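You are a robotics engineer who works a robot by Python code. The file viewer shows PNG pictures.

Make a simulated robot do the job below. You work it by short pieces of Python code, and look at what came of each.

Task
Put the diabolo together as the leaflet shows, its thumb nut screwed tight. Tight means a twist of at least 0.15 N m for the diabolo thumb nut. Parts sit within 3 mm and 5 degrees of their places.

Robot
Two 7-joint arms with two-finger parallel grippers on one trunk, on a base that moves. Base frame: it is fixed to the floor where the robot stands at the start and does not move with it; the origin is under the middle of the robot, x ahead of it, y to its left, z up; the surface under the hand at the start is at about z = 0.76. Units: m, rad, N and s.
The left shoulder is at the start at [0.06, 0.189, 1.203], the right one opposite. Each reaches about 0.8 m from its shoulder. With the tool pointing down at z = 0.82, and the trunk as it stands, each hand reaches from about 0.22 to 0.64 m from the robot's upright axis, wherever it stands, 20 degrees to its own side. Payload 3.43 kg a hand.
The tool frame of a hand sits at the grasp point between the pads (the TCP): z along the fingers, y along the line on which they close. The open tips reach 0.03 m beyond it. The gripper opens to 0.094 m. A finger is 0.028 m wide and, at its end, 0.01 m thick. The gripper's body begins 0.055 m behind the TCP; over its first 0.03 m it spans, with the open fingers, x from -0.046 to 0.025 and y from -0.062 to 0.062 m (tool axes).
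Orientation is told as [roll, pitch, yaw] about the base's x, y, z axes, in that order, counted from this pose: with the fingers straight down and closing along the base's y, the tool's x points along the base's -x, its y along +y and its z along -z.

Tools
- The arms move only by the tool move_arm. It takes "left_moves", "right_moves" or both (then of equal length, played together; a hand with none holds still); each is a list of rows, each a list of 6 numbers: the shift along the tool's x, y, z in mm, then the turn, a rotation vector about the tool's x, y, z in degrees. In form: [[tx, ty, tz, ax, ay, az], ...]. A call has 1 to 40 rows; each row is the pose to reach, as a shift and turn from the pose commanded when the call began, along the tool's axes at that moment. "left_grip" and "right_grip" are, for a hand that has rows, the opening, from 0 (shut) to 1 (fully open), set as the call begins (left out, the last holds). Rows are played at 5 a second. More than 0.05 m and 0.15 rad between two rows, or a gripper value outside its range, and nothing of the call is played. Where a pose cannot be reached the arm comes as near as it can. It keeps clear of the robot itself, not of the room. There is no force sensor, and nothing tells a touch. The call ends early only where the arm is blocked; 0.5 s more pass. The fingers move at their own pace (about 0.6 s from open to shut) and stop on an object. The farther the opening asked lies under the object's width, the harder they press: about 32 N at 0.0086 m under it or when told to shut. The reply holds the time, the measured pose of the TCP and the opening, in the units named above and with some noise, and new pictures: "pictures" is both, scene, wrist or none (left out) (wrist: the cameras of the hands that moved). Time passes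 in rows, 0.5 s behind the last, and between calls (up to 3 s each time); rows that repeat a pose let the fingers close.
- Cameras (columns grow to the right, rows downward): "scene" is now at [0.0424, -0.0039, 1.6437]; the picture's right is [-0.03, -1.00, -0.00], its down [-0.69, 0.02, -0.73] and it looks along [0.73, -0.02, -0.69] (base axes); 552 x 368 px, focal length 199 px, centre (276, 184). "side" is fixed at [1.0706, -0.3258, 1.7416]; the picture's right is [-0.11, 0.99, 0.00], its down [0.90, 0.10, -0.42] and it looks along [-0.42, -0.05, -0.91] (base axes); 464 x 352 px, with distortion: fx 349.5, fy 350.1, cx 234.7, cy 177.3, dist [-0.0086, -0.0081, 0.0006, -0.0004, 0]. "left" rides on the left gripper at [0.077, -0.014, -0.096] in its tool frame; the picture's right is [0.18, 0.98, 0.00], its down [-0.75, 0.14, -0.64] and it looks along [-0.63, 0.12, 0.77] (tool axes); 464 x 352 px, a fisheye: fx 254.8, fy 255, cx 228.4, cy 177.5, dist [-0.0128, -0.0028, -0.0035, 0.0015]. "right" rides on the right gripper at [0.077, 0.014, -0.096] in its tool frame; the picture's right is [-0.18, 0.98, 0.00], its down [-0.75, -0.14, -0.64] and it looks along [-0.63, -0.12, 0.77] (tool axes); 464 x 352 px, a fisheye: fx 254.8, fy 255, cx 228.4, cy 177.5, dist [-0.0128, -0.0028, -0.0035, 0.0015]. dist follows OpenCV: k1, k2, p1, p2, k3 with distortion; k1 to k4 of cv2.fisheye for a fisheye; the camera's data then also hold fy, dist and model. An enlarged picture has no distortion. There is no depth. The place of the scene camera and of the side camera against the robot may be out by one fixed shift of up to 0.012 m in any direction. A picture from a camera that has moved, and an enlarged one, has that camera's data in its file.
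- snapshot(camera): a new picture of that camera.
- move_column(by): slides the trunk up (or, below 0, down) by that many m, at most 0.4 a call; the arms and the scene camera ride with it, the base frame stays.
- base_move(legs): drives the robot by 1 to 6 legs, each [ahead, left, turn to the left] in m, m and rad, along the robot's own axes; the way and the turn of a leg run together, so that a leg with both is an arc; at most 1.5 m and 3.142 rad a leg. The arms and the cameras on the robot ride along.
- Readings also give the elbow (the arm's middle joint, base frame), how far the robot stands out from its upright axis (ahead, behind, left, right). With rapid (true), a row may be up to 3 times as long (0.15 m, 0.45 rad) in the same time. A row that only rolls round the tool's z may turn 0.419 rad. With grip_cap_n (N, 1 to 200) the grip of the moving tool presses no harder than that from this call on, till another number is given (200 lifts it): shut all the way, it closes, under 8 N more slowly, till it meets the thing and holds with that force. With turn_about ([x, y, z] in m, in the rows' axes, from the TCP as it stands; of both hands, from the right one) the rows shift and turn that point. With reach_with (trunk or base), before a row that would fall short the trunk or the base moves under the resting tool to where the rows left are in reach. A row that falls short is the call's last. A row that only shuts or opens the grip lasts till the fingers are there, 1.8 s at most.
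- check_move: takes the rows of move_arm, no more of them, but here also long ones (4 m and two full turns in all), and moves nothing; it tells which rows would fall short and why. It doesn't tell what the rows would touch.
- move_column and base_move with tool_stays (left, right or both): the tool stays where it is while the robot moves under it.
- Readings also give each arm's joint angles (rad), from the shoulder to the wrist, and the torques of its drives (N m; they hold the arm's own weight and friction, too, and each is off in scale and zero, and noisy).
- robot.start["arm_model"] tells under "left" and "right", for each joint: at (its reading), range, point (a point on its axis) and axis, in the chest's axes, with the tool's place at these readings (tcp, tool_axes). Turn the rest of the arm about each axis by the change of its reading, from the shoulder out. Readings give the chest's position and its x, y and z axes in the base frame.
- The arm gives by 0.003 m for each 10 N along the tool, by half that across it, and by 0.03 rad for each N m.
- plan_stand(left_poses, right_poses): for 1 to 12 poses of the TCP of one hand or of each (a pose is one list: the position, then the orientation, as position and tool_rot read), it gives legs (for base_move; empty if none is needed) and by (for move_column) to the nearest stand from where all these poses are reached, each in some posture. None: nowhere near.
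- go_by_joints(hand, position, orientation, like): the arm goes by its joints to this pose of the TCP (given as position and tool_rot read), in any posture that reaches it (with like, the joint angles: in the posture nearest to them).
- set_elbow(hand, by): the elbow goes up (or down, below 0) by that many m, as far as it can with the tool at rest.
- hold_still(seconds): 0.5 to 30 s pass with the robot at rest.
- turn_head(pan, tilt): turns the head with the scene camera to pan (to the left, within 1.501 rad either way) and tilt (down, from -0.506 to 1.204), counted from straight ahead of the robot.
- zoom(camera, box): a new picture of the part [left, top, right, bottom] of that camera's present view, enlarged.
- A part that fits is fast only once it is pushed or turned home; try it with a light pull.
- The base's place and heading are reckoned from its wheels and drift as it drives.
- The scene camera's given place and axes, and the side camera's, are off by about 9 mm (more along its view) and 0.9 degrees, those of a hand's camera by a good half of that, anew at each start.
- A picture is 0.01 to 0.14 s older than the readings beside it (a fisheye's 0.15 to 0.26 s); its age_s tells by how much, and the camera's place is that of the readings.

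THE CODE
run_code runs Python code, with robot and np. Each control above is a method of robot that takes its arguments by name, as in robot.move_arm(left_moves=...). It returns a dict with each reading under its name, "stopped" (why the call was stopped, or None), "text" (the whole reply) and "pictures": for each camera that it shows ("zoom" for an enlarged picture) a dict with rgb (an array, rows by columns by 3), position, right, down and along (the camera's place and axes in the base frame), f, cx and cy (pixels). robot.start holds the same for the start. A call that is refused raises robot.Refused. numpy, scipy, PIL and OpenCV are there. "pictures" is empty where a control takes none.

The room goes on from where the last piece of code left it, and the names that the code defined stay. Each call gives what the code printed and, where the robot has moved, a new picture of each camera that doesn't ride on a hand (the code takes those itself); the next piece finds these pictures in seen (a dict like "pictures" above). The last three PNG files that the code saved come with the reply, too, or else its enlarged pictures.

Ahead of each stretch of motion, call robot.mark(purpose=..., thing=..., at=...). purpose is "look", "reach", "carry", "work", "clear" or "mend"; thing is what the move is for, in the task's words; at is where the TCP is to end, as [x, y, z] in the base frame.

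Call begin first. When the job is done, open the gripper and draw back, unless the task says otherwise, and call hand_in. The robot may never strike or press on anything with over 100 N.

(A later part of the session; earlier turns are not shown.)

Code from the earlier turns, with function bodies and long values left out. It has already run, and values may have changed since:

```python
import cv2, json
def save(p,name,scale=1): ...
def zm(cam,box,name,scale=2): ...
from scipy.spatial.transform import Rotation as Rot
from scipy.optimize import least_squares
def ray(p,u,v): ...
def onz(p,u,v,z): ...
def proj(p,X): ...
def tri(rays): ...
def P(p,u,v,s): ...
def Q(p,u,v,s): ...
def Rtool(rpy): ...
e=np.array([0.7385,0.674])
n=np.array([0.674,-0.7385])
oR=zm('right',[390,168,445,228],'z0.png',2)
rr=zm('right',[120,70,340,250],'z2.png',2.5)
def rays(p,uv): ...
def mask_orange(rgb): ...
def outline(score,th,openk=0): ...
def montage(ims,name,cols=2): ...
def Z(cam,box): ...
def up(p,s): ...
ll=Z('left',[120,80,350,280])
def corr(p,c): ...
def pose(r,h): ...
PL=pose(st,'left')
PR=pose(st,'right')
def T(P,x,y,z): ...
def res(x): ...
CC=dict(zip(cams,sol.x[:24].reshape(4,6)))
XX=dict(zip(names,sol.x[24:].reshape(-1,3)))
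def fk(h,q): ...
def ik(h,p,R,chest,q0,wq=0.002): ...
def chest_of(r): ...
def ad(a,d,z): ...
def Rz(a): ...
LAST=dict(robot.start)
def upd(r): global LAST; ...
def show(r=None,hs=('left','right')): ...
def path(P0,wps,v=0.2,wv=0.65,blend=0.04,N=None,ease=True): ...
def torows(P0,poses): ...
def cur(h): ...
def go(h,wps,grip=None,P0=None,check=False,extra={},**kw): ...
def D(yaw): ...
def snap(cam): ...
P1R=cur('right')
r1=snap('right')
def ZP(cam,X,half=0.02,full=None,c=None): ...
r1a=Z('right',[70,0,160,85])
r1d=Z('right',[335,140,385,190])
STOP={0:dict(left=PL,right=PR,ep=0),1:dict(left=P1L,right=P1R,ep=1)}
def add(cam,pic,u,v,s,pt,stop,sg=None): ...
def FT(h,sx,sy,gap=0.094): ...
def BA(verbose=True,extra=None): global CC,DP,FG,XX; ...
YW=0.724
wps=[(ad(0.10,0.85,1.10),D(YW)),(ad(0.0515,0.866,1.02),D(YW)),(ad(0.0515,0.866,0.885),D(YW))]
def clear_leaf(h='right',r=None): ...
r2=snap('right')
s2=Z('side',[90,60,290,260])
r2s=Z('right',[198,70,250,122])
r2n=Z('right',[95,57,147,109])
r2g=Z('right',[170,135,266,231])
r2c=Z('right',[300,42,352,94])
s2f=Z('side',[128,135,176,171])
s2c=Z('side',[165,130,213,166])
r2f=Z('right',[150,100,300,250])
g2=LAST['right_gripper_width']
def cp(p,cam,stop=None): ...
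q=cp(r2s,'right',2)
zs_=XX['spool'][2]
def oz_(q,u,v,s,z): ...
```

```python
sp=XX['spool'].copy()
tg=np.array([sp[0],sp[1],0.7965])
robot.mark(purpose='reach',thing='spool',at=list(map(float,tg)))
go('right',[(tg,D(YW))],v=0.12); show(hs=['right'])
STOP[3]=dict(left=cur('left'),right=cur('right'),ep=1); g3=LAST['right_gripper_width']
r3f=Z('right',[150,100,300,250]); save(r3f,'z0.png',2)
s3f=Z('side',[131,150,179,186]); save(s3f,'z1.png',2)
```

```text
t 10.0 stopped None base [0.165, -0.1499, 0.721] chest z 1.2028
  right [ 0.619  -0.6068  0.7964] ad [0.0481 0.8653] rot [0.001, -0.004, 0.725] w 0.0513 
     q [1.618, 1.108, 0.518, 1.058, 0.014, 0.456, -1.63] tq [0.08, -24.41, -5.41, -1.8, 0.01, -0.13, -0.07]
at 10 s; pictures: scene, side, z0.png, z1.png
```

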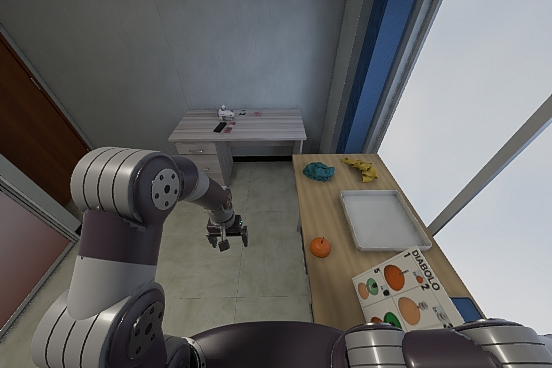

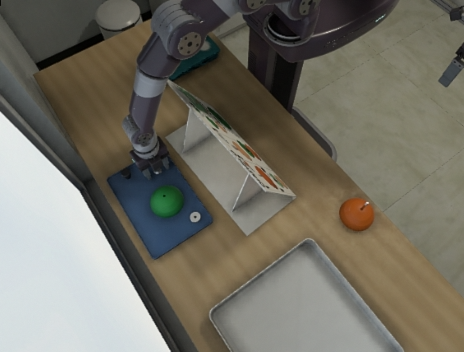

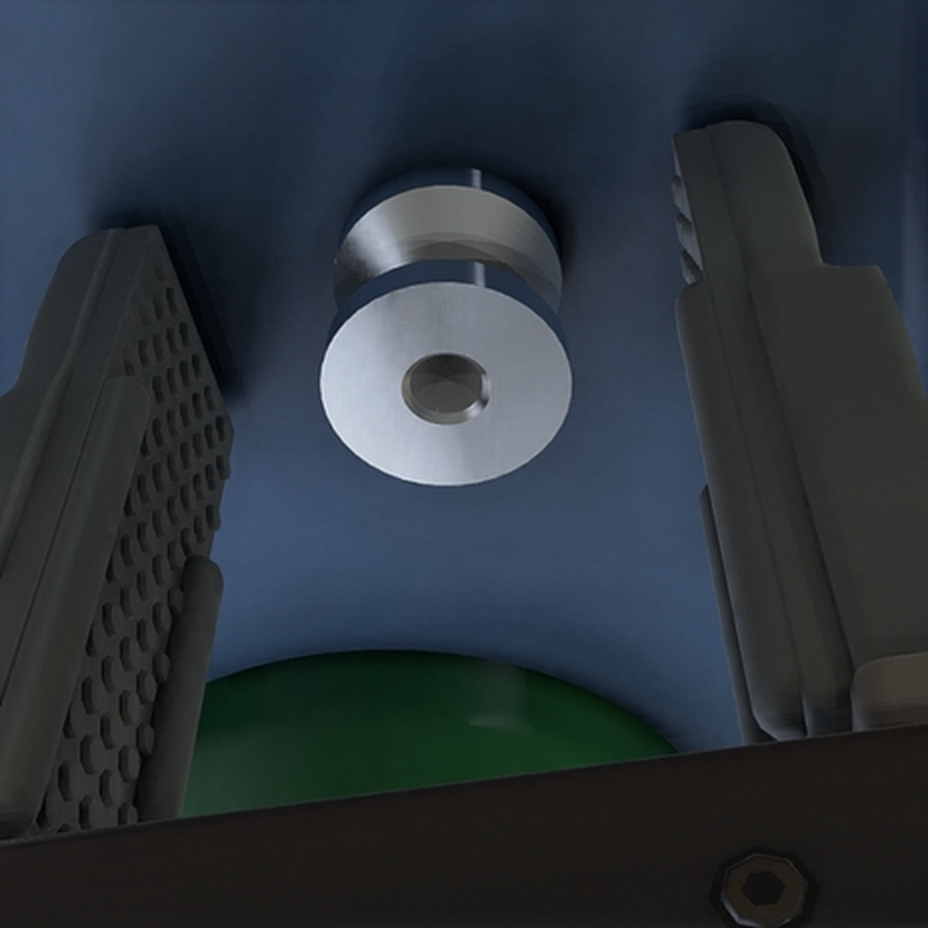

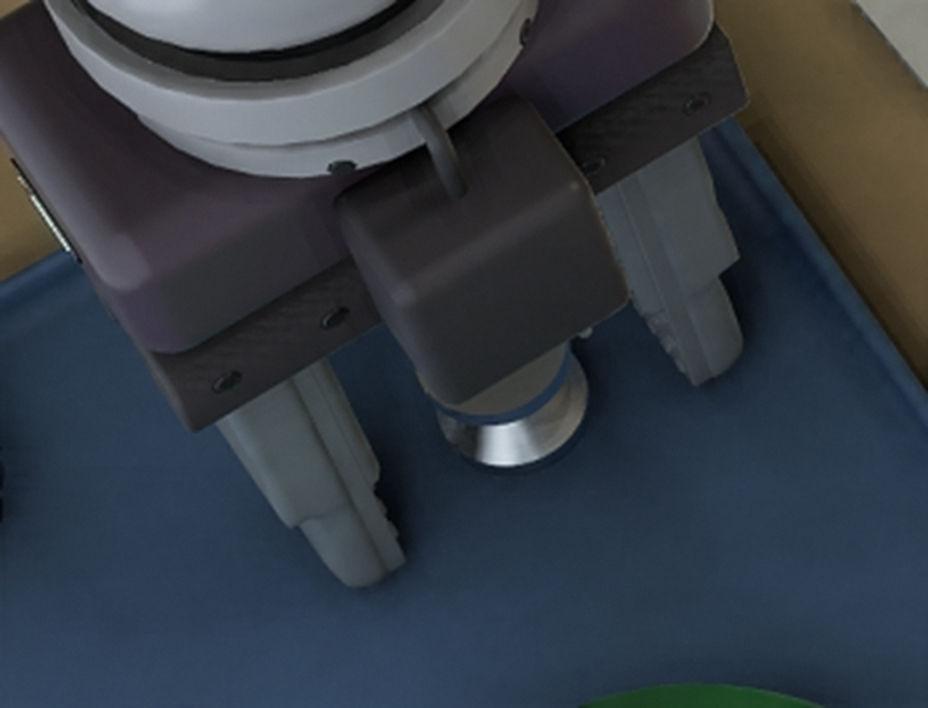

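```python
add('right',r3f,446,388,2,'spool',3)
add('side',s3f,405,564,2,FT('right',-1,-1,g3),3);add('side',s3f,696,386,2,FT('right',-1,1,g3),3)
BA()
def intool(X,P): return P[1].T@(X-P[0])
print('spool in tool',intool(XX['spool'],cur('right')))
def grip(h,g,cap=None,n_=1,pics=None):
    a={h+'_moves':[[0,0,0,0,0,0]]*n_,h+'_grip':float(g)}
    if cap is not None: a['grip_cap_n']=cap
    return upd(robot.move_arm(**a))
grip('right',0.0,cap=20); show(hs=['right'])
r4f=Z('right',[180,105,260,185]); save(r4f,'z0.png',2); P4=cur('right')
```

```text
cost 91.2 drift [ 0.0002  0.0032 -0.0002] finger [0.0012 0.0009 0.0018]
side [0.0084 0.0082 0.011  0.0009 0.01   0.0048] +- [0.0022 0.0016 0.0014 0.0016 0.0023 0.0016]
scene [-0.0159  0.0061 -0.0017  0.0048  0.0018  0.0085] +- [0.0024 0.0026 0.0014 0.0024 0.0021 0.0015]
left [-0.0004  0.001   0.0045 -0.0002 -0.0052 -0.0073] +- [0.0034 0.0024 0.0025 0.0005 0.001  0.0012]
right [ 0.0018  0.0027  0.0035  0.0027 -0.0037 -0.0085] +- [0.0022 0.0016 0.0013 0.0003 0.001  0.0012]
BL [ 0.6621 -0.1749  0.7636] ad 0.371 0.5754 +- [0.0007 0.0006 0.0018]
BR [ 0.3615 -0.467   0.7636] ad -0.0478 0.5885 +- [0.0009 0.0007 0.0018]
TL [ 0.7665 -0.2812  1.0229] ad 0.3765 0.7242 +- [0.0006 0.0005 0.0016]
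base [0.7002 0.0026 0.8047] ad 0.5188 0.47 +- [0.0007 0.0006 0.0017]
fa [ 0.4433 -0.4308  0.8188] ad 0.037 0.6169 +- [0.0012 0.0007 0.0023]
green [ 0.7164 -0.5585  0.8108] ad 0.1526 0.8953 +- [0.0006 0.0005 0.0016]
nut [ 0.6458 -0.6939  0.7929] ad 0.0093 0.9477 +- [0.0006 0.0006 0.0017]
sA [ 0.4956 -0.604   0.7626] ad -0.041 0.7801 +- [0.0008 0.0006 0.0018]
spool [ 0.618  -0.606   0.7843] ad 0.048 0.864 +- [0.0005 0.0004 0.0016]
strut [ 0.5495 -0.5393  0.7612] ad 0.0423 0.7686 +- [0.0005 0.0006 0.0018]
tip [0.7001 0.0027 0.8526] ad 0.5188 0.4699 +- [0.0007 0.0006 0.0017]
tray [ 0.7991 -0.1443  0.7999] ad 0.4929 0.6452 +- [0.0008 0.0007 0.002 ]
washer [ 0.7572 -0.4677  0.7695] ad 0.2439 0.8557 +- [0.0006 0.0006 0.002 ]
[(8, 'right', ('F', 'right', 1, -1, 0.094), 3.0), (9, 'right', ('F', 'right', -1, -1, 0.094), 3.0), (10, 'right', ('F', 'right', 1, 1, 0.094), 3.6), (30, 'side', 'tray', 2.6), (31, 'scene', 'tray', 2.9), (45, 'side', ('F', 'right', -1, 1, 0.094), 3.7), (54, 'right', ('F', 'right', 1, -1, 0.0513), 4.4), (55, 'right', ('F', 'right', 1, 1, 0.0513), 3.7)]
spool in tool [0.0003 0.0013 0.0121]
t 11.4 stopped None base [0.165, -0.1499, 0.721] chest z 1.2028
  right [ 0.6198 -0.6059  0.7957] ad [0.0493 0.8652] rot [0.003, -0.002, 0.724] w 0.0231 
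     q [1.616, 1.112, 0.515, 1.052, 0.009, 0.463, -1.623] tq [0.84, -24.02, -5.48, -1.84, 0.0, -0.05, -0.13]
at 11 s; pictures: scene, side, z0.png
```

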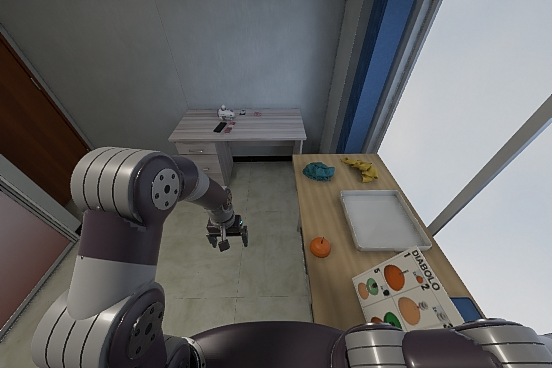

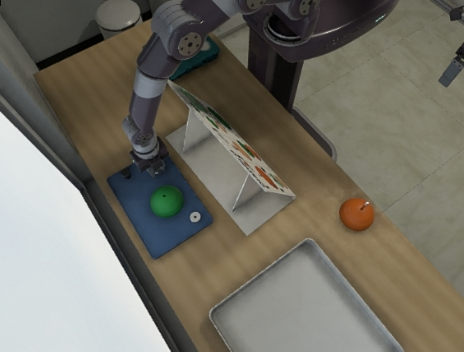

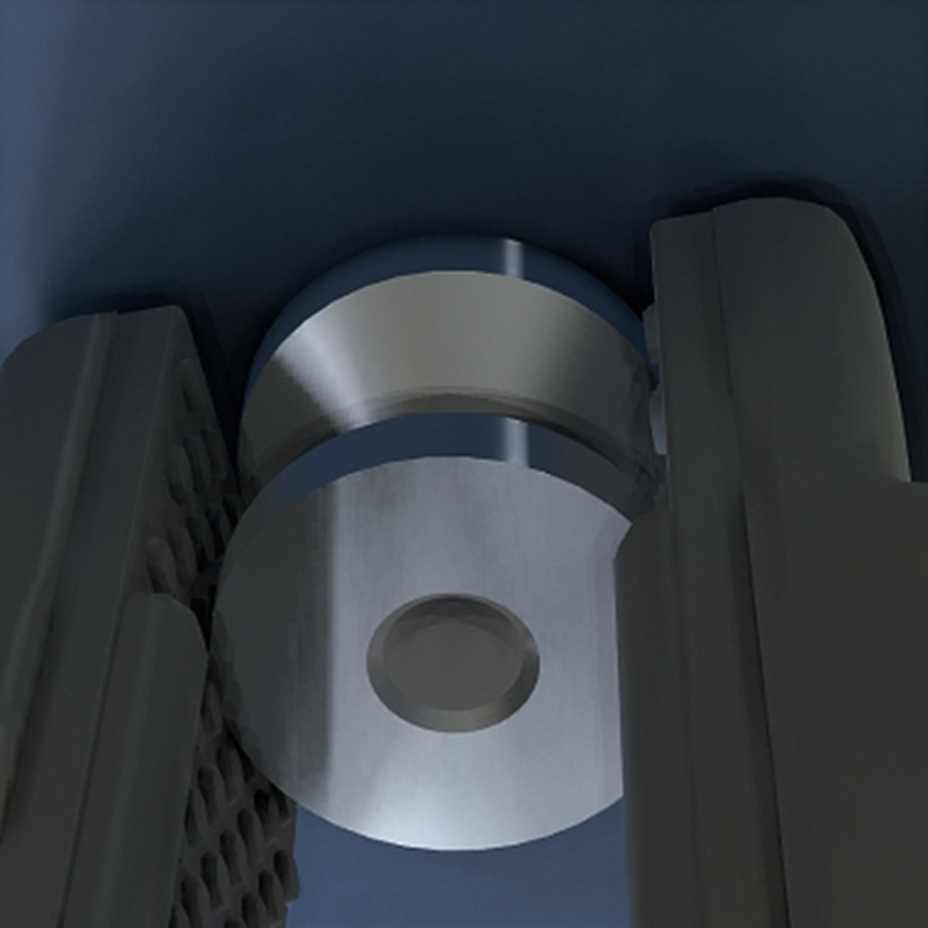

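```python
def tray(p,cam,P,u,v,s):
    """ray in tool frame"""
    o,d=Q(corr(p,CC[cam]),u,v,s); return P[1].T@(o-P[0]),P[1].T@d
def ontz(p,cam,P,u,v,s,z):
    o,d=tray(p,cam,P,u,v,s); return o+d*(z-o[2])/d[2]
zt_=P4[0][2]-XX['spool'][2]
print(zt_,ontz(r4f,'right',P4,453,662,2,zt_),[ontz(r4f,'right',P4,*uv,2,zt_) for uv in [(453,456),(453,850),(213,630)]])
print('cam',tray(r4f,'right',P4,453,662,2))
tip=XX['tip'].copy()
wps=[(ad(0.05,0.862,1.02),D(YW)),(ad(0.08,0.84,1.11),D(YW)),(ad(0.33,0.64,1.11),D(YW)),(np.r_[tip[:2],0.98],D(YW)),(np.r_[tip[:2],tip[2]+0.0325+0.03],D(YW))]
print(go('right',wps,check=True))
ps=path(cur('right'),wps); print(np.array([[p[:2]@e,p[:2]@n,p[2]] for p,_ in ps]))
```

```text
0.011365865504017414 [ 0.0037 -0.0003  0.0114] [array([0.0152, 0.0022, 0.0114]), array([-0.0079, -0.0028,  0.0114]), array([ 0.0078, -0.0112,  0.0114])]
cam (array([ 0.0834,  0.0197, -0.1004]), array([-0.5742, -0.1442,  0.8059]))
every row is in reach
[[0.0494 0.865  0.8063]
 [0.0495 0.8646 0.8367]
 [0.0496 0.8639 0.8764]
 [0.0497 0.8633 0.9161]
 [0.0498 0.8627 0.9558]
 [0.0505 0.8617 0.9953]
 [0.056  0.8573 1.0337]
 [0.0669 0.8493 1.0707]
 [0.0835 0.8366 1.0987]
 [0.1088 0.8166 1.1098]
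 [0.1397 0.7919 1.11  ]
 [0.1707 0.7671 1.11  ]
 [0.2017 0.7423 1.11  ]
 [0.2327 0.7176 1.11  ]
 [0.2637 0.6928 1.11  ]
 [0.2946 0.668  1.11  ]
 [0.3247 0.6434 1.1063]
 [0.3525 0.6194 1.0942]
 [0.3788 0.5958 1.0763]
 [0.4051 0.5722 1.0583]
 [0.4314 0.5485 1.0402]
 [0.4576 0.5249 1.0221]
 [0.4839 0.5013 1.004 ]
 [0.5068 0.4807 0.9832]
 [0.518  0.4706 0.9528]
 [0.5188 0.4699 0.9244]
 [0.5188 0.4699 0.9151]]
at 11 s; pictures: scene, side
```

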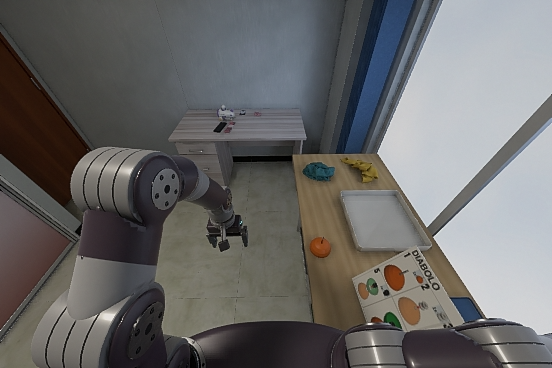

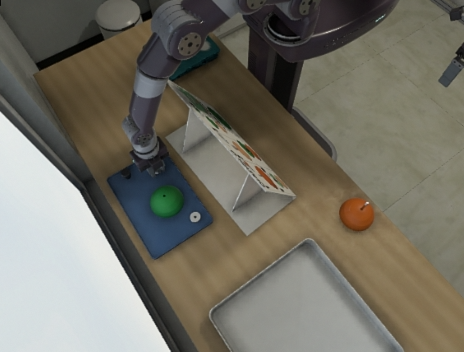

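```python
off=D(YW)@np.array([0.0037,0,0]); xy=tip[:2]-off[:2]
wps=[(ad(0.05,0.862,1.02),D(YW)),(ad(0.08,0.84,1.11),D(YW)),(ad(0.33,0.64,1.11),D(YW)),(np.r_[xy,0.98],D(YW)),(np.r_[xy,tip[2]+0.0325+0.03],D(YW))]
robot.mark(purpose='carry',thing='spool',at=[float(xy[0]),float(xy[1]),0.84])
go('right',wps); show(hs=['right'])
STOP[5]=dict(left=cur('left'),right=cur('right'),ep=1); g5=LAST['right_gripper_width']; P5=cur('right')
r5=Z('right',[180,105,260,185]); save(r5,'z0.png',2)
s5=Z('side',[345,165,409,213]); save(s5,'z1.png',2)
c5=Z('scene',[296,214,350,250]); save(c5,'z2.png',2)
```

```text
t 17.3 stopped None base [0.165, -0.1499, 0.723] chest z 1.2027
  right [0.7024 0.0073 0.9132] ad [0.5236 0.468 ] rot [-0.004, -0.001, 0.723] w 0.0231 
     q [0.099, 0.763, 0.529, 1.274, -0.009, 0.572, -0.093] tq [-0.01, -23.26, -6.06, -2.27, 0.0, -0.11, -0.08]
at 17 s; pictures: scene, side, z0.png, z1.png, z2.png
```

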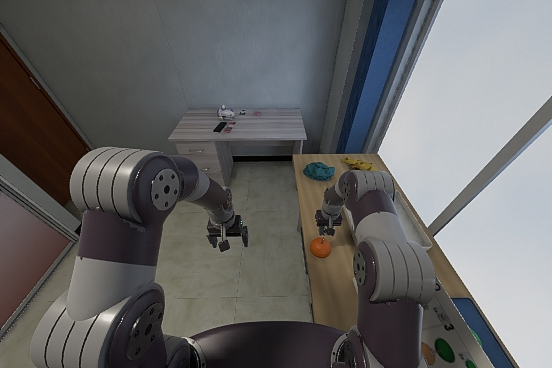

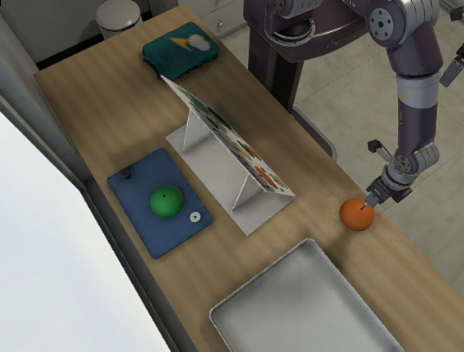

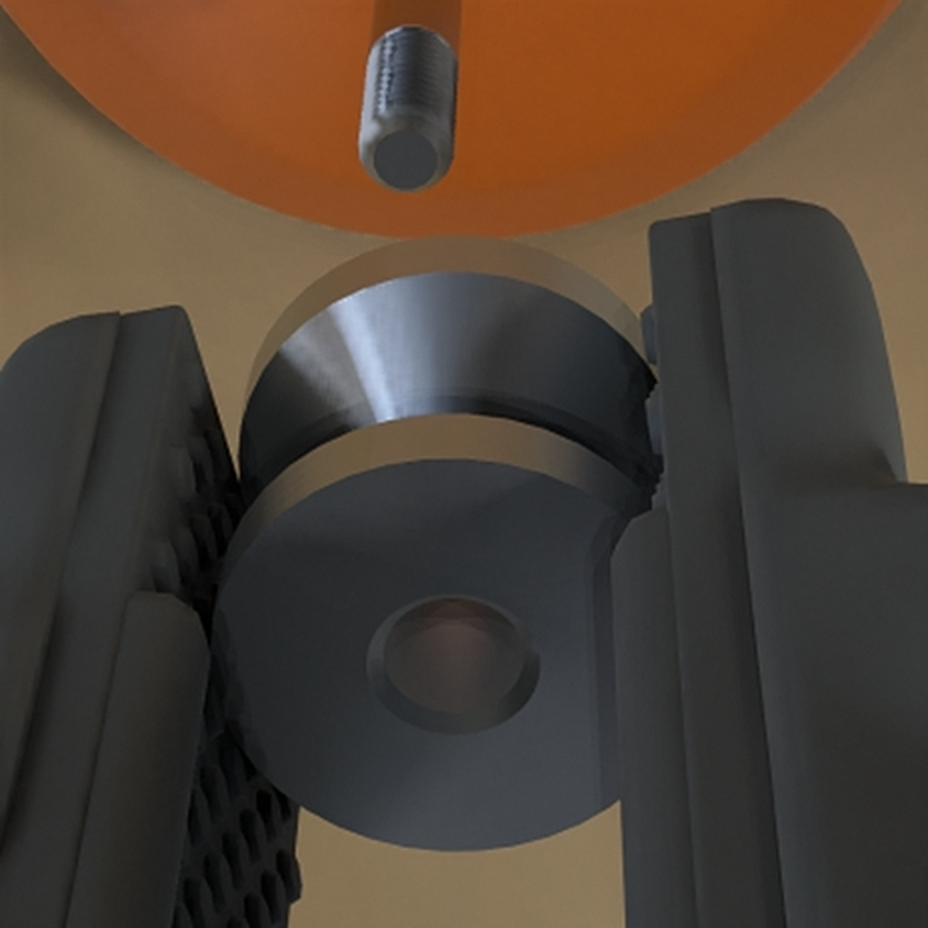

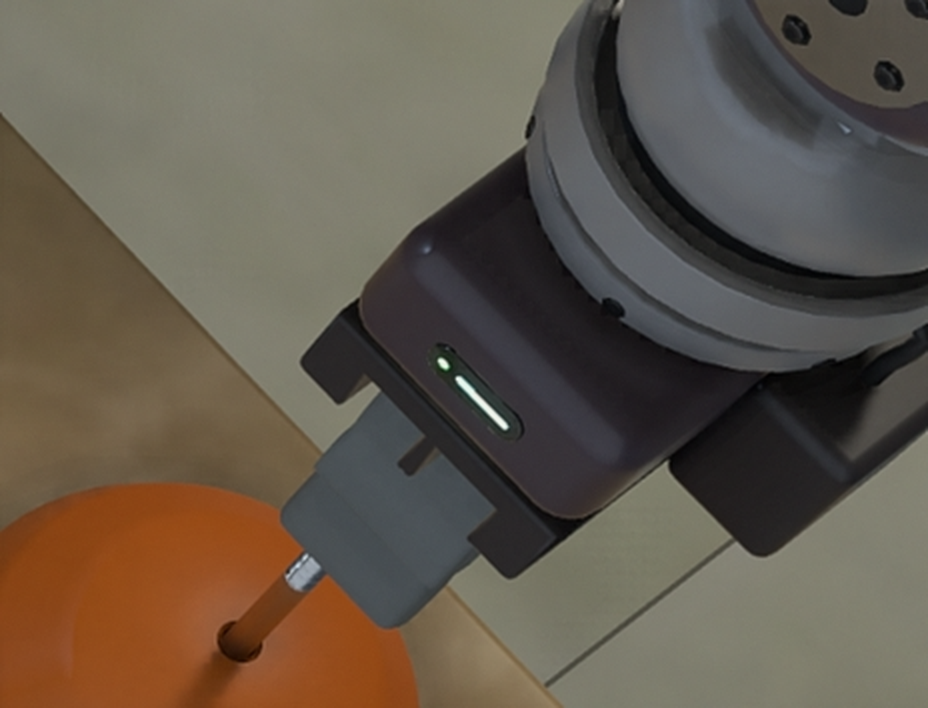

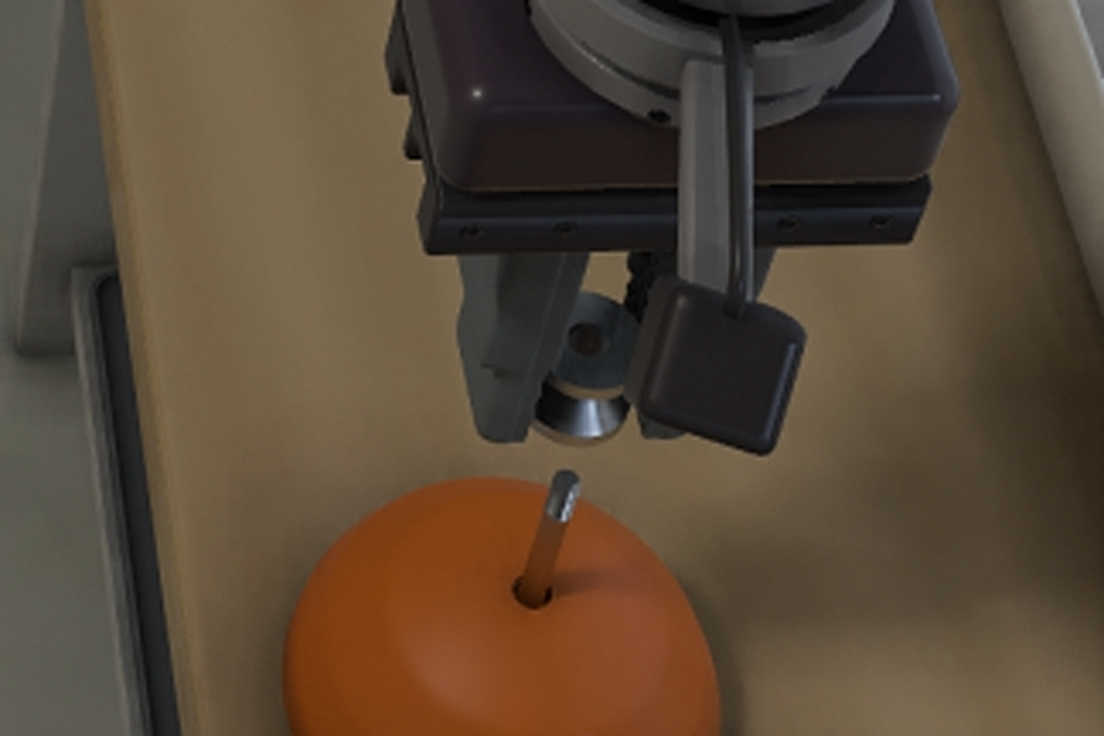

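```python
r5b=Z('right',[190,70,240,120]); c5b=Z('scene',[313,226,337,246]); s5b=Z('side',[356,193,380,213]); r5c=Z('right',[150,20,290,160])
montage([up(r5b,1.5),up(r5c,1.5),up(c5b,1.25),up(s5b,1.5)],'z0.png')
```

```text
at 17 s; pictures: z0.png
```

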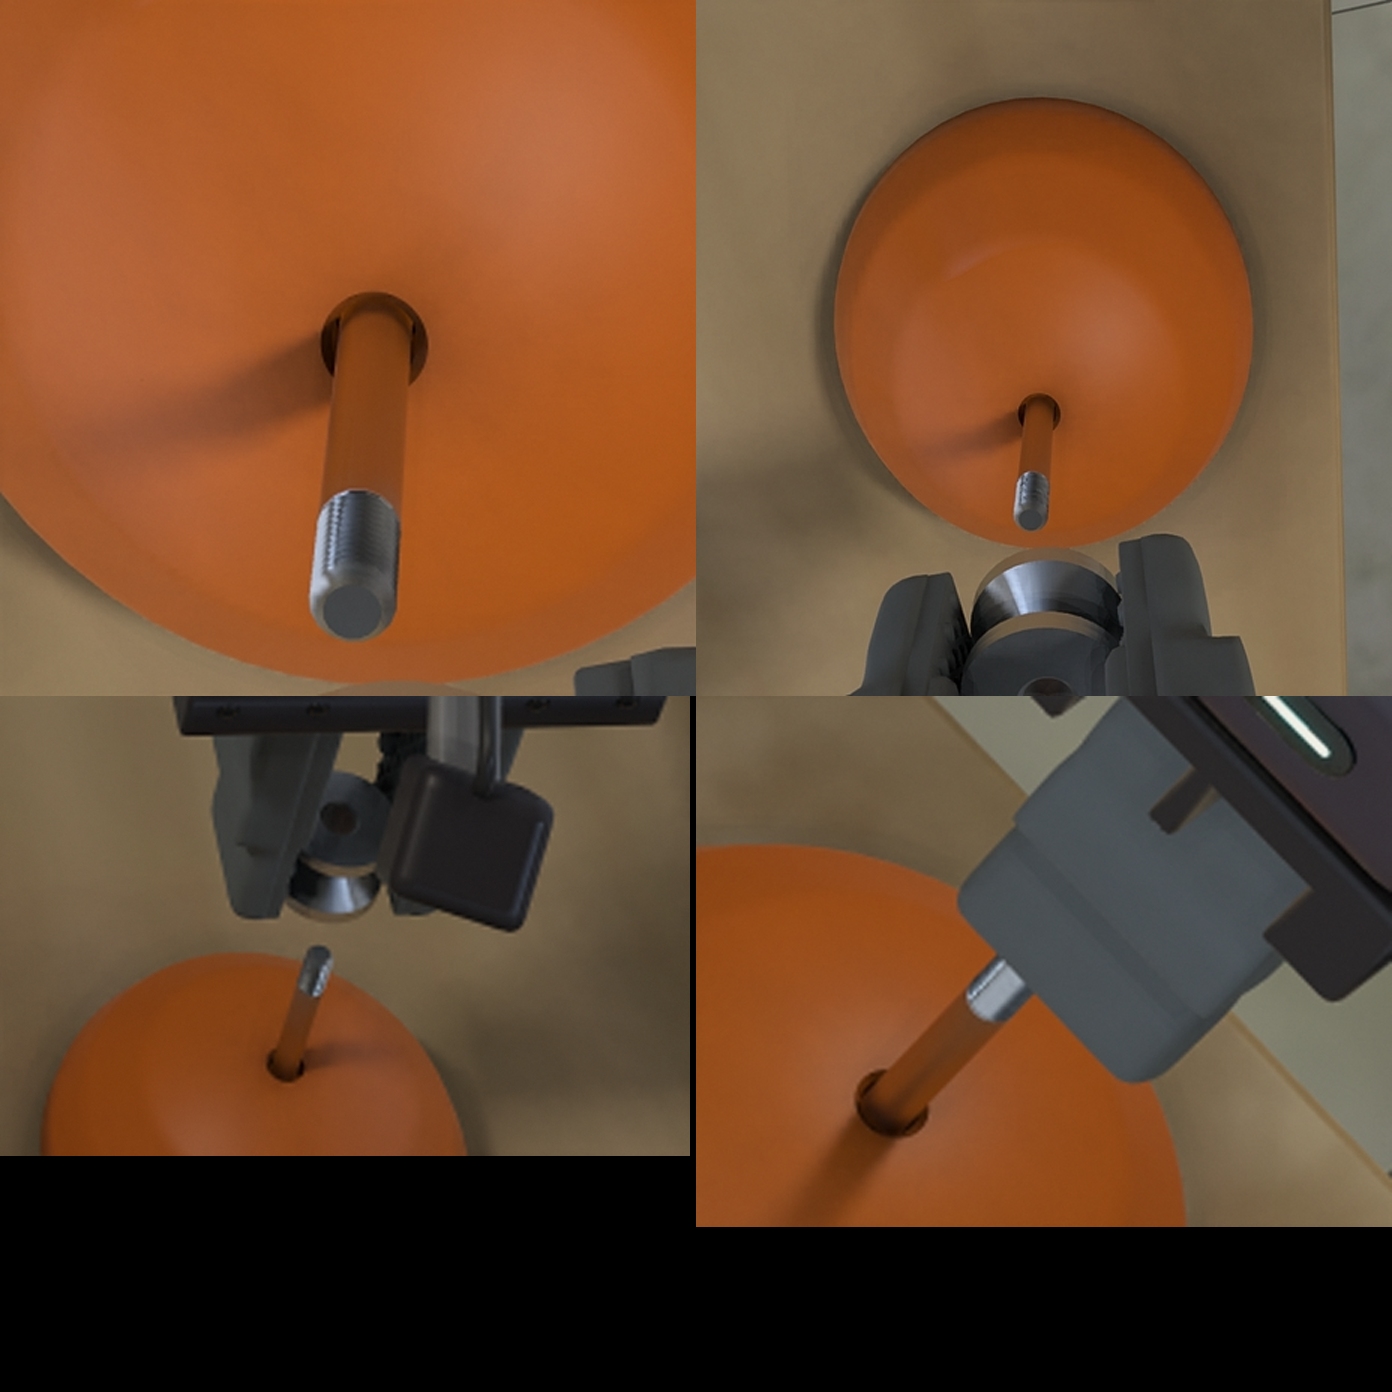

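```python
add('right',r5b,352,613,1.5,'tip',5,0.0002);add('right',r5b,374.5,345,1.5,'base',5,0.0002)
add('scene',c5b,319,952-696,1.25,'tip',5);add('scene',c5b,285,1065-696,1.25,'base',5)
add('side',s5b,892-696,1103-696,1.5,'base',5)
# finger end, outer side, middle (side camera)
add('side',s5b,1040-696,999-696,1.5,('T','right',(0,-(g5/2+0.007),0.031)),5,0.001)
BA()
print('tip in tool',intool(XX['tip'],P5),'base',intool(XX['base'],P5))
zt5=intool(XX['tip'],P5)[2]
print('tip by hand cam',ontz(r5b,'right',P5,352,613,1.5,zt5),'base',ontz(r5b,'right',P5,374.5,345,1.5,intool(XX['base'],P5)[2]))
print('axle dia',np.linalg.norm(ontz(r5b,'right',P5,309,598,1.5,zt5+.001)-ontz(r5b,'right',P5,398,602,1.5,zt5+.001)))
def circ(pts):
    A=np.c_[2*pts[:,:2],np.ones(len(pts))]; s=np.linalg.lstsq(A,(pts[:,:2]**2).sum(1),rcond=None)[0]; r=np.sqrt(s[2]+s[0]**2+s[1]**2); return s[:2],r,np.std(np.linalg.norm(pts[:,:2]-s[:2],axis=1))
top=[(453,458),(453,851),(214,630),(300,807),(620,800),(300,506),(600,506)]
print('spool top',circ(np.array([ontz(r5,'right',P5,u,v,2,0.0114) for u,v in top])),ontz(r5,'right',P5,453,664,2,0.0114))
for z in (0.028,0.029,0.030): print('lower flange top edge',z,circ(np.array([ontz(r5,'right',P5,u,v,2,z) for u,v in [(455,272),(300,328),(600,318),(241,425),(652,372)]])))
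X_=tri([Q(corr(r5,CC['right']),453,664,2),Q(corr(c5b,CC['scene']),338,818-696,1.25)]);print(X_,intool(X_[0],P5))
# scene camera: spool top against the axle line
o,d=Q(corr(c5b,CC['scene']),338,818-696,1.25); print('scene: spool top',o+d*((P5[0][2]-0.0114-o[2])/d[2]),'tip',oz_(corr(c5b,CC['scene']),319,952-696,1.25,XX['tip'][2]))
```

```text
cost 99.1 drift [0.0006 0.0029 0.0008] finger [ 0.0011  0.0009 -0.0002]
side [0.0082 0.0083 0.0107 0.0008 0.0087 0.0035] +- [0.0022 0.0015 0.0012 0.0016 0.0022 0.0014]
scene [-0.0145  0.0071 -0.0015  0.0048  0.0015  0.0072] +- [0.0021 0.0025 0.0014 0.0024 0.002  0.0013]
left [-0.0011 -0.0002  0.0041 -0.     -0.004  -0.0088] +- [0.0033 0.0024 0.0024 0.0005 0.0009 0.0011]
right [ 0.0009  0.0026  0.0044  0.0028 -0.0025 -0.01  ] +- [0.002  0.0015 0.0013 0.0003 0.0008 0.001 ]
BL [ 0.6623 -0.1752  0.7667] ad 0.371 0.5758 +- [0.0006 0.0005 0.0015]
BR [ 0.362  -0.467   0.7667] ad -0.0474 0.5888 +- [0.0009 0.0007 0.0015]
TL [ 0.7664 -0.2814  1.0254] ad 0.3763 0.7244 +- [0.0006 0.0005 0.0013]
base [0.7005 0.0019 0.8077] ad 0.5186 0.4707 +- [0.0005 0.0004 0.0014]
fa [ 0.4435 -0.4309  0.8218] ad 0.0371 0.6172 +- [0.0012 0.0006 0.0021]
green [ 0.7164 -0.5584  0.8129] ad 0.1526 0.8952 +- [0.0005 0.0005 0.0014]
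nut [ 0.6458 -0.6937  0.7948] ad 0.0093 0.9476 +- [0.0006 0.0006 0.0016]
sA [ 0.4961 -0.6038  0.7654] ad -0.0406 0.7802 +- [0.0008 0.0006 0.0015]
spool [ 0.618  -0.6059  0.7864] ad 0.048 0.864 +- [0.0005 0.0004 0.0014]
strut [ 0.5496 -0.5393  0.7635] ad 0.0424 0.7687 +- [0.0005 0.0006 0.0016]
tip [0.7004 0.0021 0.8555] ad 0.5187 0.4705 +- [0.0005 0.0004 0.0013]
tray [ 0.7992 -0.1447  0.803 ] ad 0.4927 0.6455 +- [0.0007 0.0006 0.0016]
washer [ 0.7572 -0.4676  0.7719] ad 0.244 0.8557 +- [0.0006 0.0006 0.0018]
[(8, 'right', ('F', 'right', 1, -1, 0.094), 3.2), (9, 'right', ('F', 'right', -1, -1, 0.094), 3.1), (10, 'right', ('F', 'right', 1, 1, 0.094), 3.5), (11, 'right', ('F', 'right', -1, 1, 0.094), 2.1), (30, 'side', 'tray', 2.5), (31, 'scene', 'tray', 2.8), (45, 'side', ('F', 'right', -1, 1, 0.094), 3.8), (54, 'right', ('F', 'right', 1, -1, 0.0513), 4.3), (55, 'right', ('F', 'right', 1, 1, 0.0513), 3.5), (64, 'side', ('T', 'right', (0, -0.01855, 0.031)), 2.1)]
tip in tool [ 0.005  -0.0023  0.0577] base [ 0.0051 -0.0024  0.1055]
tip by hand cam [ 0.0053 -0.0032  0.0577] base [ 0.0054 -0.0032  0.1055]
axle dia 0.006061682098162587
spool top (array([-0.0002,  0.    ]), np.float64(0.012216095101332081), np.float64(0.00010954386483041834)) [-0.      0.      0.0114]
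lower flange top edge 0.028 (array([0.0009, 0.0001]), np.float64(0.012123268852119885), np.float64(1.945510119333821e-05))
lower flange top edge 0.029 (array([ 0.0003, -0.    ]), np.float64(0.012214503760967254), np.float64(1.960151256189604e-05))
lower flange top edge 0.03 (array([-0.0003, -0.0002]), np.float64(0.012305738669814643), np.float64(1.9747923930450972e-05))
(array([0.7069, 0.0096, 0.8951]), [5.263244975340222e-05, 5.263244975349436e-05]) [-0.0049 -0.0012  0.0181]
scene: spool top [0.7025 0.0083 0.9018] tip [0.7008 0.0029 0.8555]
at 17 s; pictures: none, as the robot has not moved
```

```python
for nm,p,P in [('rr',rr,PR),('oR',oR,PR),('r1',r1,P1R),('r1a',r1a,P1R),('r1d',r1d,P1R),('r2',r2,STOP[2]['right']),('r2s',r2s,STOP[2]['right']),('r2f',r2f,STOP[2]['right']),('r3f',r3f,STOP[3]['right']),('r4f',r4f,P4),('r5',r5,P5),('r5b',r5b,P5)]:
    print(nm,intool(p['position'],P),P[1].T@p['along'],P[1].T@p['right'],p['f'],p['cx'],p['cy'],p['age_s'])
```

```text
rr [ 0.0755  0.0167 -0.0961] [-0.6303 -0.1179  0.7674] [-0.1833  0.9831  0.0005] 467.3 227.9 271.8 0.167
oR [ 0.0755  0.0167 -0.0961] [-0.6303 -0.1179  0.7674] [-0.1833  0.9831  0.0005] 1039.4 -771.2 114.4 0.167
r1 [ 0.076   0.0172 -0.0978] [-0.6307 -0.1148  0.7675] [-0.1815  0.9834 -0.0021] 254.8 228.4 177.5 0.191
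r1a [ 0.076   0.0172 -0.0978] [-0.6307 -0.1148  0.7675] [-0.1815  0.9834 -0.0021] 716.6 667.7 743.8 0.191
r1d [ 0.076   0.0172 -0.0978] [-0.6307 -0.1148  0.7675] [-0.1815  0.9834 -0.0021] 1711.2 -764.1 330.2 0.191
r2 [ 0.0753  0.0152 -0.0982] [-0.631  -0.1173  0.7667] [-0.1841  0.9829 -0.0012] 254.8 228.4 177.5 0.183
r2s [ 0.0753  0.0152 -0.0982] [-0.631  -0.1173  0.7667] [-0.1841  0.9829 -0.0012] 1730.9 263.9 814.5 0.183
r2f [ 0.0753  0.0152 -0.0982] [-0.631  -0.1173  0.7667] [-0.1841  0.9829 -0.0012] 738.4 243.0 240.0 0.183
r3f [ 0.0748  0.0161 -0.0976] [-0.6332 -0.1191  0.7648] [-0.1858  0.9826 -0.0009] 738.4 243.0 240.0 0.197
r4f [ 0.0758  0.0155 -0.0963] [-0.6315 -0.1189  0.7662] [-0.1838  0.983   0.0009] 1421.9 281.2 421.3 0.195
r5 [ 0.0753  0.0166 -0.0988] [-0.631  -0.1189  0.7667] [-0.1824  0.9832  0.0023] 1421.9 281.2 421.3 0.171
r5b [ 0.0753  0.0166 -0.0988] [-0.631  -0.1189  0.7667] [-0.1824  0.9832  0.0023] 1730.9 330.4 823.4 0.171
at 17 s; pictures: none, as the robot has not moved
```

```python
def camA(p): return np.array([p['right'],p['down'],p['along']]).T
def orth(A): u,s,vt=np.linalg.svd(A); return u@vt
MR={'right':orth(np.mean([P[1].T@camA(p) for p,P in [(rr,PR),(r1,P1R),(r2,STOP[2]['right']),(r3f,STOP[3]['right']),(r4f,P4),(r5,P5)]],0))}
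Mm=np.diag([1.,-1,1])@MR['right']; Mm[:,0]*=-1; MR['left']=Mm
print(MR, PL[1].T@camA(ll))
MP={'right':np.array([0.077,0.014,-0.096]),'left':np.array([0.077,-0.014,-0.096])}
def cpose(p,h):
    R=orth(camA(p))@MR[h].T; return np.array(p['position'])-R@MP[h],R
for k,p in {0:rr,1:r1,2:r2,3:r3f,5:r5}.items():
    P=cpose(p,'right'); print(k,P[0]-STOP[k]['right'][0],Rot.from_matrix(P[1]@STOP[k]['right'][1].T).as_rotvec()); STOP[k]['right']=P
P=cpose(ll,'left'); print(P[0]-PL[0]); STOP[0]['left']=P
BA()
for k,v in DP.items(): print(k,v)
P5=STOP[5]['right']
def tray(p,cam,u,v,s):
    P=cpose(p,cam); o,d=Q(corr(p,CC[cam]),u,v,s); return P[1].T@(o-P[0]),P[1].T@d
def ontz(p,cam,u,v,s,z):
    o,d=tray(p,cam,u,v,s); return o+d*(z-o[2])/d[2]
zsp=intool(XX['spool'],cpose(r4f,'right'))[2]; print('spool top z in tool',zsp, intool(XX['spool'],cpose(r4f,'right')))
zt5=intool(XX['tip'],P5)[2]; print('tip in tool',intool(XX['tip'],P5))
print('tip by hand cam',ontz(r5b,'right',352,613,1.5,zt5),'base',ontz(r5b,'right',374.5,345,1.5,intool(XX['base'],P5)[2]))
print('axle dia',np.linalg.norm(ontz(r5b,'right',309,598,1.5,zt5+.001)-ontz(r5b,'right',398,602,1.5,zt5+.001)))
print('spool top',circ(np.array([ontz(r5,'right',u,v,2,zsp) for u,v in top])),ontz(r5,'right',453,664,2,zsp))
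for z in (0.016,0.017,0.018): print('lower flange top edge',z,circ(np.array([ontz(r5,'right',u,v,2,z+zsp) for u,v in [(455,272),(300,328),(600,318),(241,425),(652,372)]])))
o,d=Q(corr(c5b,CC['scene']),338,818-696,1.25); print('scene: spool top',o+d*((P5[0][2]-zsp-o[2])/d[2]),'tip',oz_(corr(c5b,CC['scene']),319,952-696,1.25,XX['tip'][2]))
```

```text
{'right': array([[-0.1835, -0.7535, -0.6313],
       [ 0.983 , -0.1407, -0.1178],
       [-0.0001, -0.6422,  0.7666]]), 'left': array([[ 0.1835, -0.7535, -0.6313],
       [ 0.983 ,  0.1407,  0.1178],
       [ 0.0001, -0.6422,  0.7666]])} [[ 0.1842 -0.7525 -0.6322]
 [ 0.9829  0.1427  0.1164]
 [ 0.0027 -0.6429  0.766 ]]
0 [0.0014 0.0027 0.    ] [-0.0003  0.0013  0.0002]
1 [-0.0017  0.0033  0.0017] [0.001  0.0023 0.002 ]
2 [0.0004 0.002  0.0021] [ 0.0008  0.0009 -0.0007]
3 [0.0005 0.003  0.0018] [ 0.0021 -0.002  -0.0024]
5 [-0.0004  0.003   0.0028] [-0.0021 -0.0011  0.001 ]
[ 0.0004 -0.0012 -0.0004]
cost 62.9 drift [0.0001 0.0036 0.0005] finger [ 0.0013  0.0007 -0.0009]
side [0.0024 0.0056 0.0103 0.0061 0.0024 0.0043] +- [0.0022 0.0015 0.0012 0.0016 0.0022 0.0014]
scene [-0.0127  0.0044 -0.002   0.0064  0.0027  0.0093] +- [0.0021 0.0025 0.0014 0.0024 0.002  0.0013]
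left [-0.0032  0.0017  0.004  -0.0017 -0.0042 -0.0083] +- [0.0033 0.0024 0.0024 0.0005 0.0009 0.0011]
right [ 0.0015  0.0039  0.0034  0.0049 -0.001  -0.0096] +- [0.002  0.0015 0.0013 0.0003 0.0009 0.001 ]
BL [ 0.662  -0.1731  0.7681] ad 0.3722 0.574 +- [0.0006 0.0005 0.0015]
BR [ 0.363  -0.4643  0.768 ] ad -0.0448 0.5876 +- [0.0009 0.0007 0.0015]
TL [ 0.765 -0.279  1.027] ad 0.3769 0.7217 +- [0.0006 0.0005 0.0013]
base [0.6999 0.0036 0.8094] ad 0.5193 0.4691 +- [0.0005 0.0004 0.0014]
fa [ 0.4446 -0.4283  0.8226] ad 0.0397 0.616 +- [0.0012 0.0006 0.0021]
green [ 0.7161 -0.5555  0.8138] ad 0.1544 0.8928 +- [0.0005 0.0005 0.0014]
nut [ 0.6458 -0.6906  0.7958] ad 0.0114 0.9453 +- [0.0006 0.0006 0.0016]
sA [ 0.497  -0.6009  0.7666] ad -0.0379 0.7788 +- [0.0008 0.0006 0.0015]
spool [ 0.618  -0.603   0.7872] ad 0.0499 0.8619 +- [0.0005 0.0004 0.0014]
strut [ 0.5496 -0.5365  0.7642] ad 0.0442 0.7666 +- [0.0005 0.0006 0.0016]
tip [0.6997 0.0037 0.8571] ad 0.5193 0.4688 +- [0.0005 0.0004 0.0013]
tray [ 0.7984 -0.1424  0.8048] ad 0.4937 0.6433 +- [0.0007 0.0006 0.0016]
washer [ 0.7568 -0.4648  0.7731] ad 0.2457 0.8533 +- [0.0006 0.0006 0.0018]
[(11, 'right', ('F', 'right', -1, 1, 0.094), 2.7), (30, 'side', 'tray', 2.5), (31, 'scene', 'tray', 2.8), (45, 'side', ('F', 'right', -1, 1, 0.094), 2.3), (64, 'side', ('T', 'right', (0, -0.01855, 0.031)), 2.4)]
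('left', 0) [-0.0002 -0.0004  0.0001 -0.0001  0.0002  0.0002]
('right', 0) [ 0.002  -0.0004 -0.0003 -0.0008 -0.0006  0.0005]
('right', 1) [-0.0013 -0.0015 -0.0007  0.0003  0.0003  0.0003]
('right', 2) [ 0.0001  0.0006  0.0001 -0.0002  0.0004 -0.0005]
('right', 3) [ 0.     -0.     -0.      0.0003  0.0002  0.0001]
('right', 5) [ 0.0002  0.0004 -0.     -0.0002  0.     -0.0005]
spool top z in tool 0.00886226081856165 [0.0007 0.0019 0.0089]
tip in tool [ 0.0061 -0.003   0.0589]
tip by hand cam [ 0.0057 -0.0033  0.0589] base [ 0.0057 -0.0032  0.1066]
axle dia 0.006025064009641435
spool top (array([0.0031, 0.0004]), np.float64(0.011715045889470586), np.float64(0.00010133196235270287)) [0.0032 0.0004 0.0089]
lower flange top edge 0.016 (array([0.0041, 0.0006]), np.float64(0.011629590661451401), np.float64(1.673078720007357e-05))
lower flange top edge 0.017 (array([0.0035, 0.0004]), np.float64(0.011720746407425448), np.float64(1.6861927446734716e-05))
lower flange top edge 0.018 (array([0.0029, 0.0003]), np.float64(0.01181190215339951), np.float64(1.6993067693399217e-05))
scene: spool top [0.6991 0.009  0.9072] tip [0.7002 0.0044 0.8571]
at 17 s; pictures: none, as the robot has not moved
```

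```python
from scipy.ndimage import map_coordinates, gaussian_filter
def tcam(p,cam):
    """picture with its (corrected) camera pose in the tool frame"""
    q=dict(p); q['position']=MP[cam].copy(); q['right'],q['down'],q['along']=MR[cam].T; return corr(q,CC[cam])
def basis(nrm):
    a=np.array([1.,0,0]) if abs(nrm[0])<0.9 else np.array([0,1.,0]); a=a-nrm*(a@nrm); a/=np.linalg.norm(a); return a,np.cross(nrm,a)
def edgefit(q,c,r,nrm=np.array([0,0,1.]),win=0.0008,arcs=None,draw=None,it=3,sign=0,chan=None):
    """fit a circle in the plane through c; returns centre, radius, rms, n, pixels"""
    g=gaussian_filter(q['rgb'].astype(float),(0.8,0.8,0)); a,b=basis(nrm); c=np.array(c,float); H,W=g.shape[:2]
    if chan is not None: g=chan(g)[...,None]
    ang=np.radians(np.concatenate([np.arange(x,y,2.) for x,y in (arcs or [(0,360)])]))
    for k in range(it):
        pts=[];wt=[]
        for t in ang:
            u=a*np.cos(t)+b*np.sin(t); s=np.linspace(-win,win,61); uv=proj(q,c+np.outer(r+s,u))
            if uv.min()<2 or uv[:,0].max()>W-2 or uv[:,1].max()>H-2: continue
            pr=np.stack([map_coordinates(g[...,i],[uv[:,1]-.5,uv[:,0]-.5],order=1) for i in range(g.shape[2])],1)
            gr=np.gradient(pr,axis=0); m=np.linalg.norm(gr,axis=1) if not sign else sign*gr.sum(1); m=gaussian_filter(m,2); i=np.argmax(m[3:-3])+3
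            pts.append([(r+s[i])*np.cos(t),(r+s[i])*np.sin(t)]); wt.append(m[i])
        pts=np.array(pts); s_=least_squares(lambda x:np.linalg.norm(pts-x[:2],axis=1)-x[2],[0,0,r],loss='cauchy',f_scale=win/12,x_scale=1e-3)
        P3=c+np.outer(pts[:,0],a)+np.outer(pts[:,1],b); c=c+a*s_.x[0]+b*s_.x[1]; r=s_.x[2]
    inl=np.abs(s_.fun)<win/6; px=proj(q,P3)
    if draw is not None:
        for (u,v),ok in zip(px,inl): cv2.circle(draw,(int(u*2),int(v*2)),1,(0,255,0) if ok else (255,0,0),-1)
    return c,r,float(np.std(s_.fun[inl])),int(inl.sum()),px[inl]
q2=tcam(r2s,'right');q3=tcam(r3f,'right');q5=tcam(r5,'right')
for nm,q,uv,z in [('2',q2,(347.5/1.5,393/1.5),0.0116+0.0884),('3',q3,(223,194),0.0116),('5',q5,(226.5,332),0.0116)]:
    f_=edgefit(q,onz(q,*uv,z),0.012); print(nm,f_[:4],'r/depth',f_[1]/(z-q['position'][2]),q['position'])
q=tcam(r5b,'right'); f_=edgefit(q,onz(q,352/1.5,613/1.5,0.0589),0.002,win=0.0005); print('tip flat',f_[:4])
q=tcam(r5c,'right'); f_=edgefit(q,np.array([0.0057,-0.0033,0.0589+0.0477+0.048]),0.05,win=0.003,arcs=[(-80,80)],chan=mask_orange); print('orange rim',f_[:4])
```

```text
2 (array([0.0021, 0.0021, 0.1   ]), np.float64(0.01205432309022408), 2.791725023928079e-05, 175) r/depth 0.05946385307761076 [ 0.0829  0.0201 -0.1027]
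3 (array([0.0007, 0.0015, 0.0116]), np.float64(0.0120492662829299), 3.810924865116052e-05, 178) r/depth 0.10540239379474073 [ 0.0829  0.0201 -0.1027]
5 (array([ 0.0012, -0.0001,  0.0116]), np.float64(0.012074749575721053), 4.195315951253768e-05, 120) r/depth 0.10562531193754625 [ 0.0829  0.0201 -0.1027]
tip flat (array([ 0.0057, -0.0033,  0.0589]), np.float64(0.0019781002878499765), 2.8310267786709546e-05, 133)
orange rim (array([ 0.0048, -0.0034,  0.1546]), np.float64(0.05030733420533787), 0.00010178003739365706, 75)
at 17 s; pictures: none, as the robot has not moved
```

```python
def rel(h,rows,grip=None,**kw):
    a={h+'_moves':[[float(x) for x in r] for r in rows]}
    if grip is not None: a[h+'_grip']=float(grip)
    return upd(robot.move_arm(**a,**kw))
rel('right',[[3,-2.2,8,0,0,0],[4.4,-3.3,17,0,0,0],[4.4,-3.3,23.5,0,0,0]]); show(hs=['right'])
r6=Z('right',[185,75,265,155]); c6=Z('scene',[313,228,337,248]); r6c=Z('right',[140,20,300,180])
montage([up(r6,1.5),up(r6c,1.5),up(c6,1.25)],'z0.png')
q=tcam(r6,'right'); zb=0.058+0.0477-0.0235
print('base hole',edgefit(q,np.array([0.0015,0,zb]),0.0044,win=0.0012,arcs=[(-100,100)])[:4])
print('base hole before',edgefit(tcam(r5b,'right'),np.array([0.006,-0.003,zb+0.0235]),0.0044,win=0.0012,arcs=[(-100,100)])[:4])
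print('rim',edgefit(tcam(r6c,'right'),np.array([0.0015,0,0.1546-0.0235]),0.05,win=0.003,arcs=[(-80,80)],chan=mask_orange)[:4])
```

```text
t 18.8 stopped None base [0.165, -0.1499, 0.721] chest z 1.2027
  right [0.7004 0.0013 0.8919] ad [0.5181 0.4711] rot [-0.004, -0.003, 0.723] w 0.0231 
     q [0.11, 0.805, 0.546, 1.26, -0.009, 0.525, -0.101] tq [0.4, -22.86, -6.14, -2.1, 0.05, 0.11, -0.1]
base hole (array([0.0022, 0.0009, 0.0822]), np.float64(0.00434306176214266), 7.014545880478029e-06, 97)
base hole before (array([ 0.006 , -0.0032,  0.1057]), np.float64(0.004351847596626705), 1.083609950961217e-05, 95)
rim (array([0.001 , 0.0006, 0.1311]), np.float64(0.050174522147863124), 9.268334246101828e-05, 75)
at 19 s; pictures: scene, side, z0.png
```

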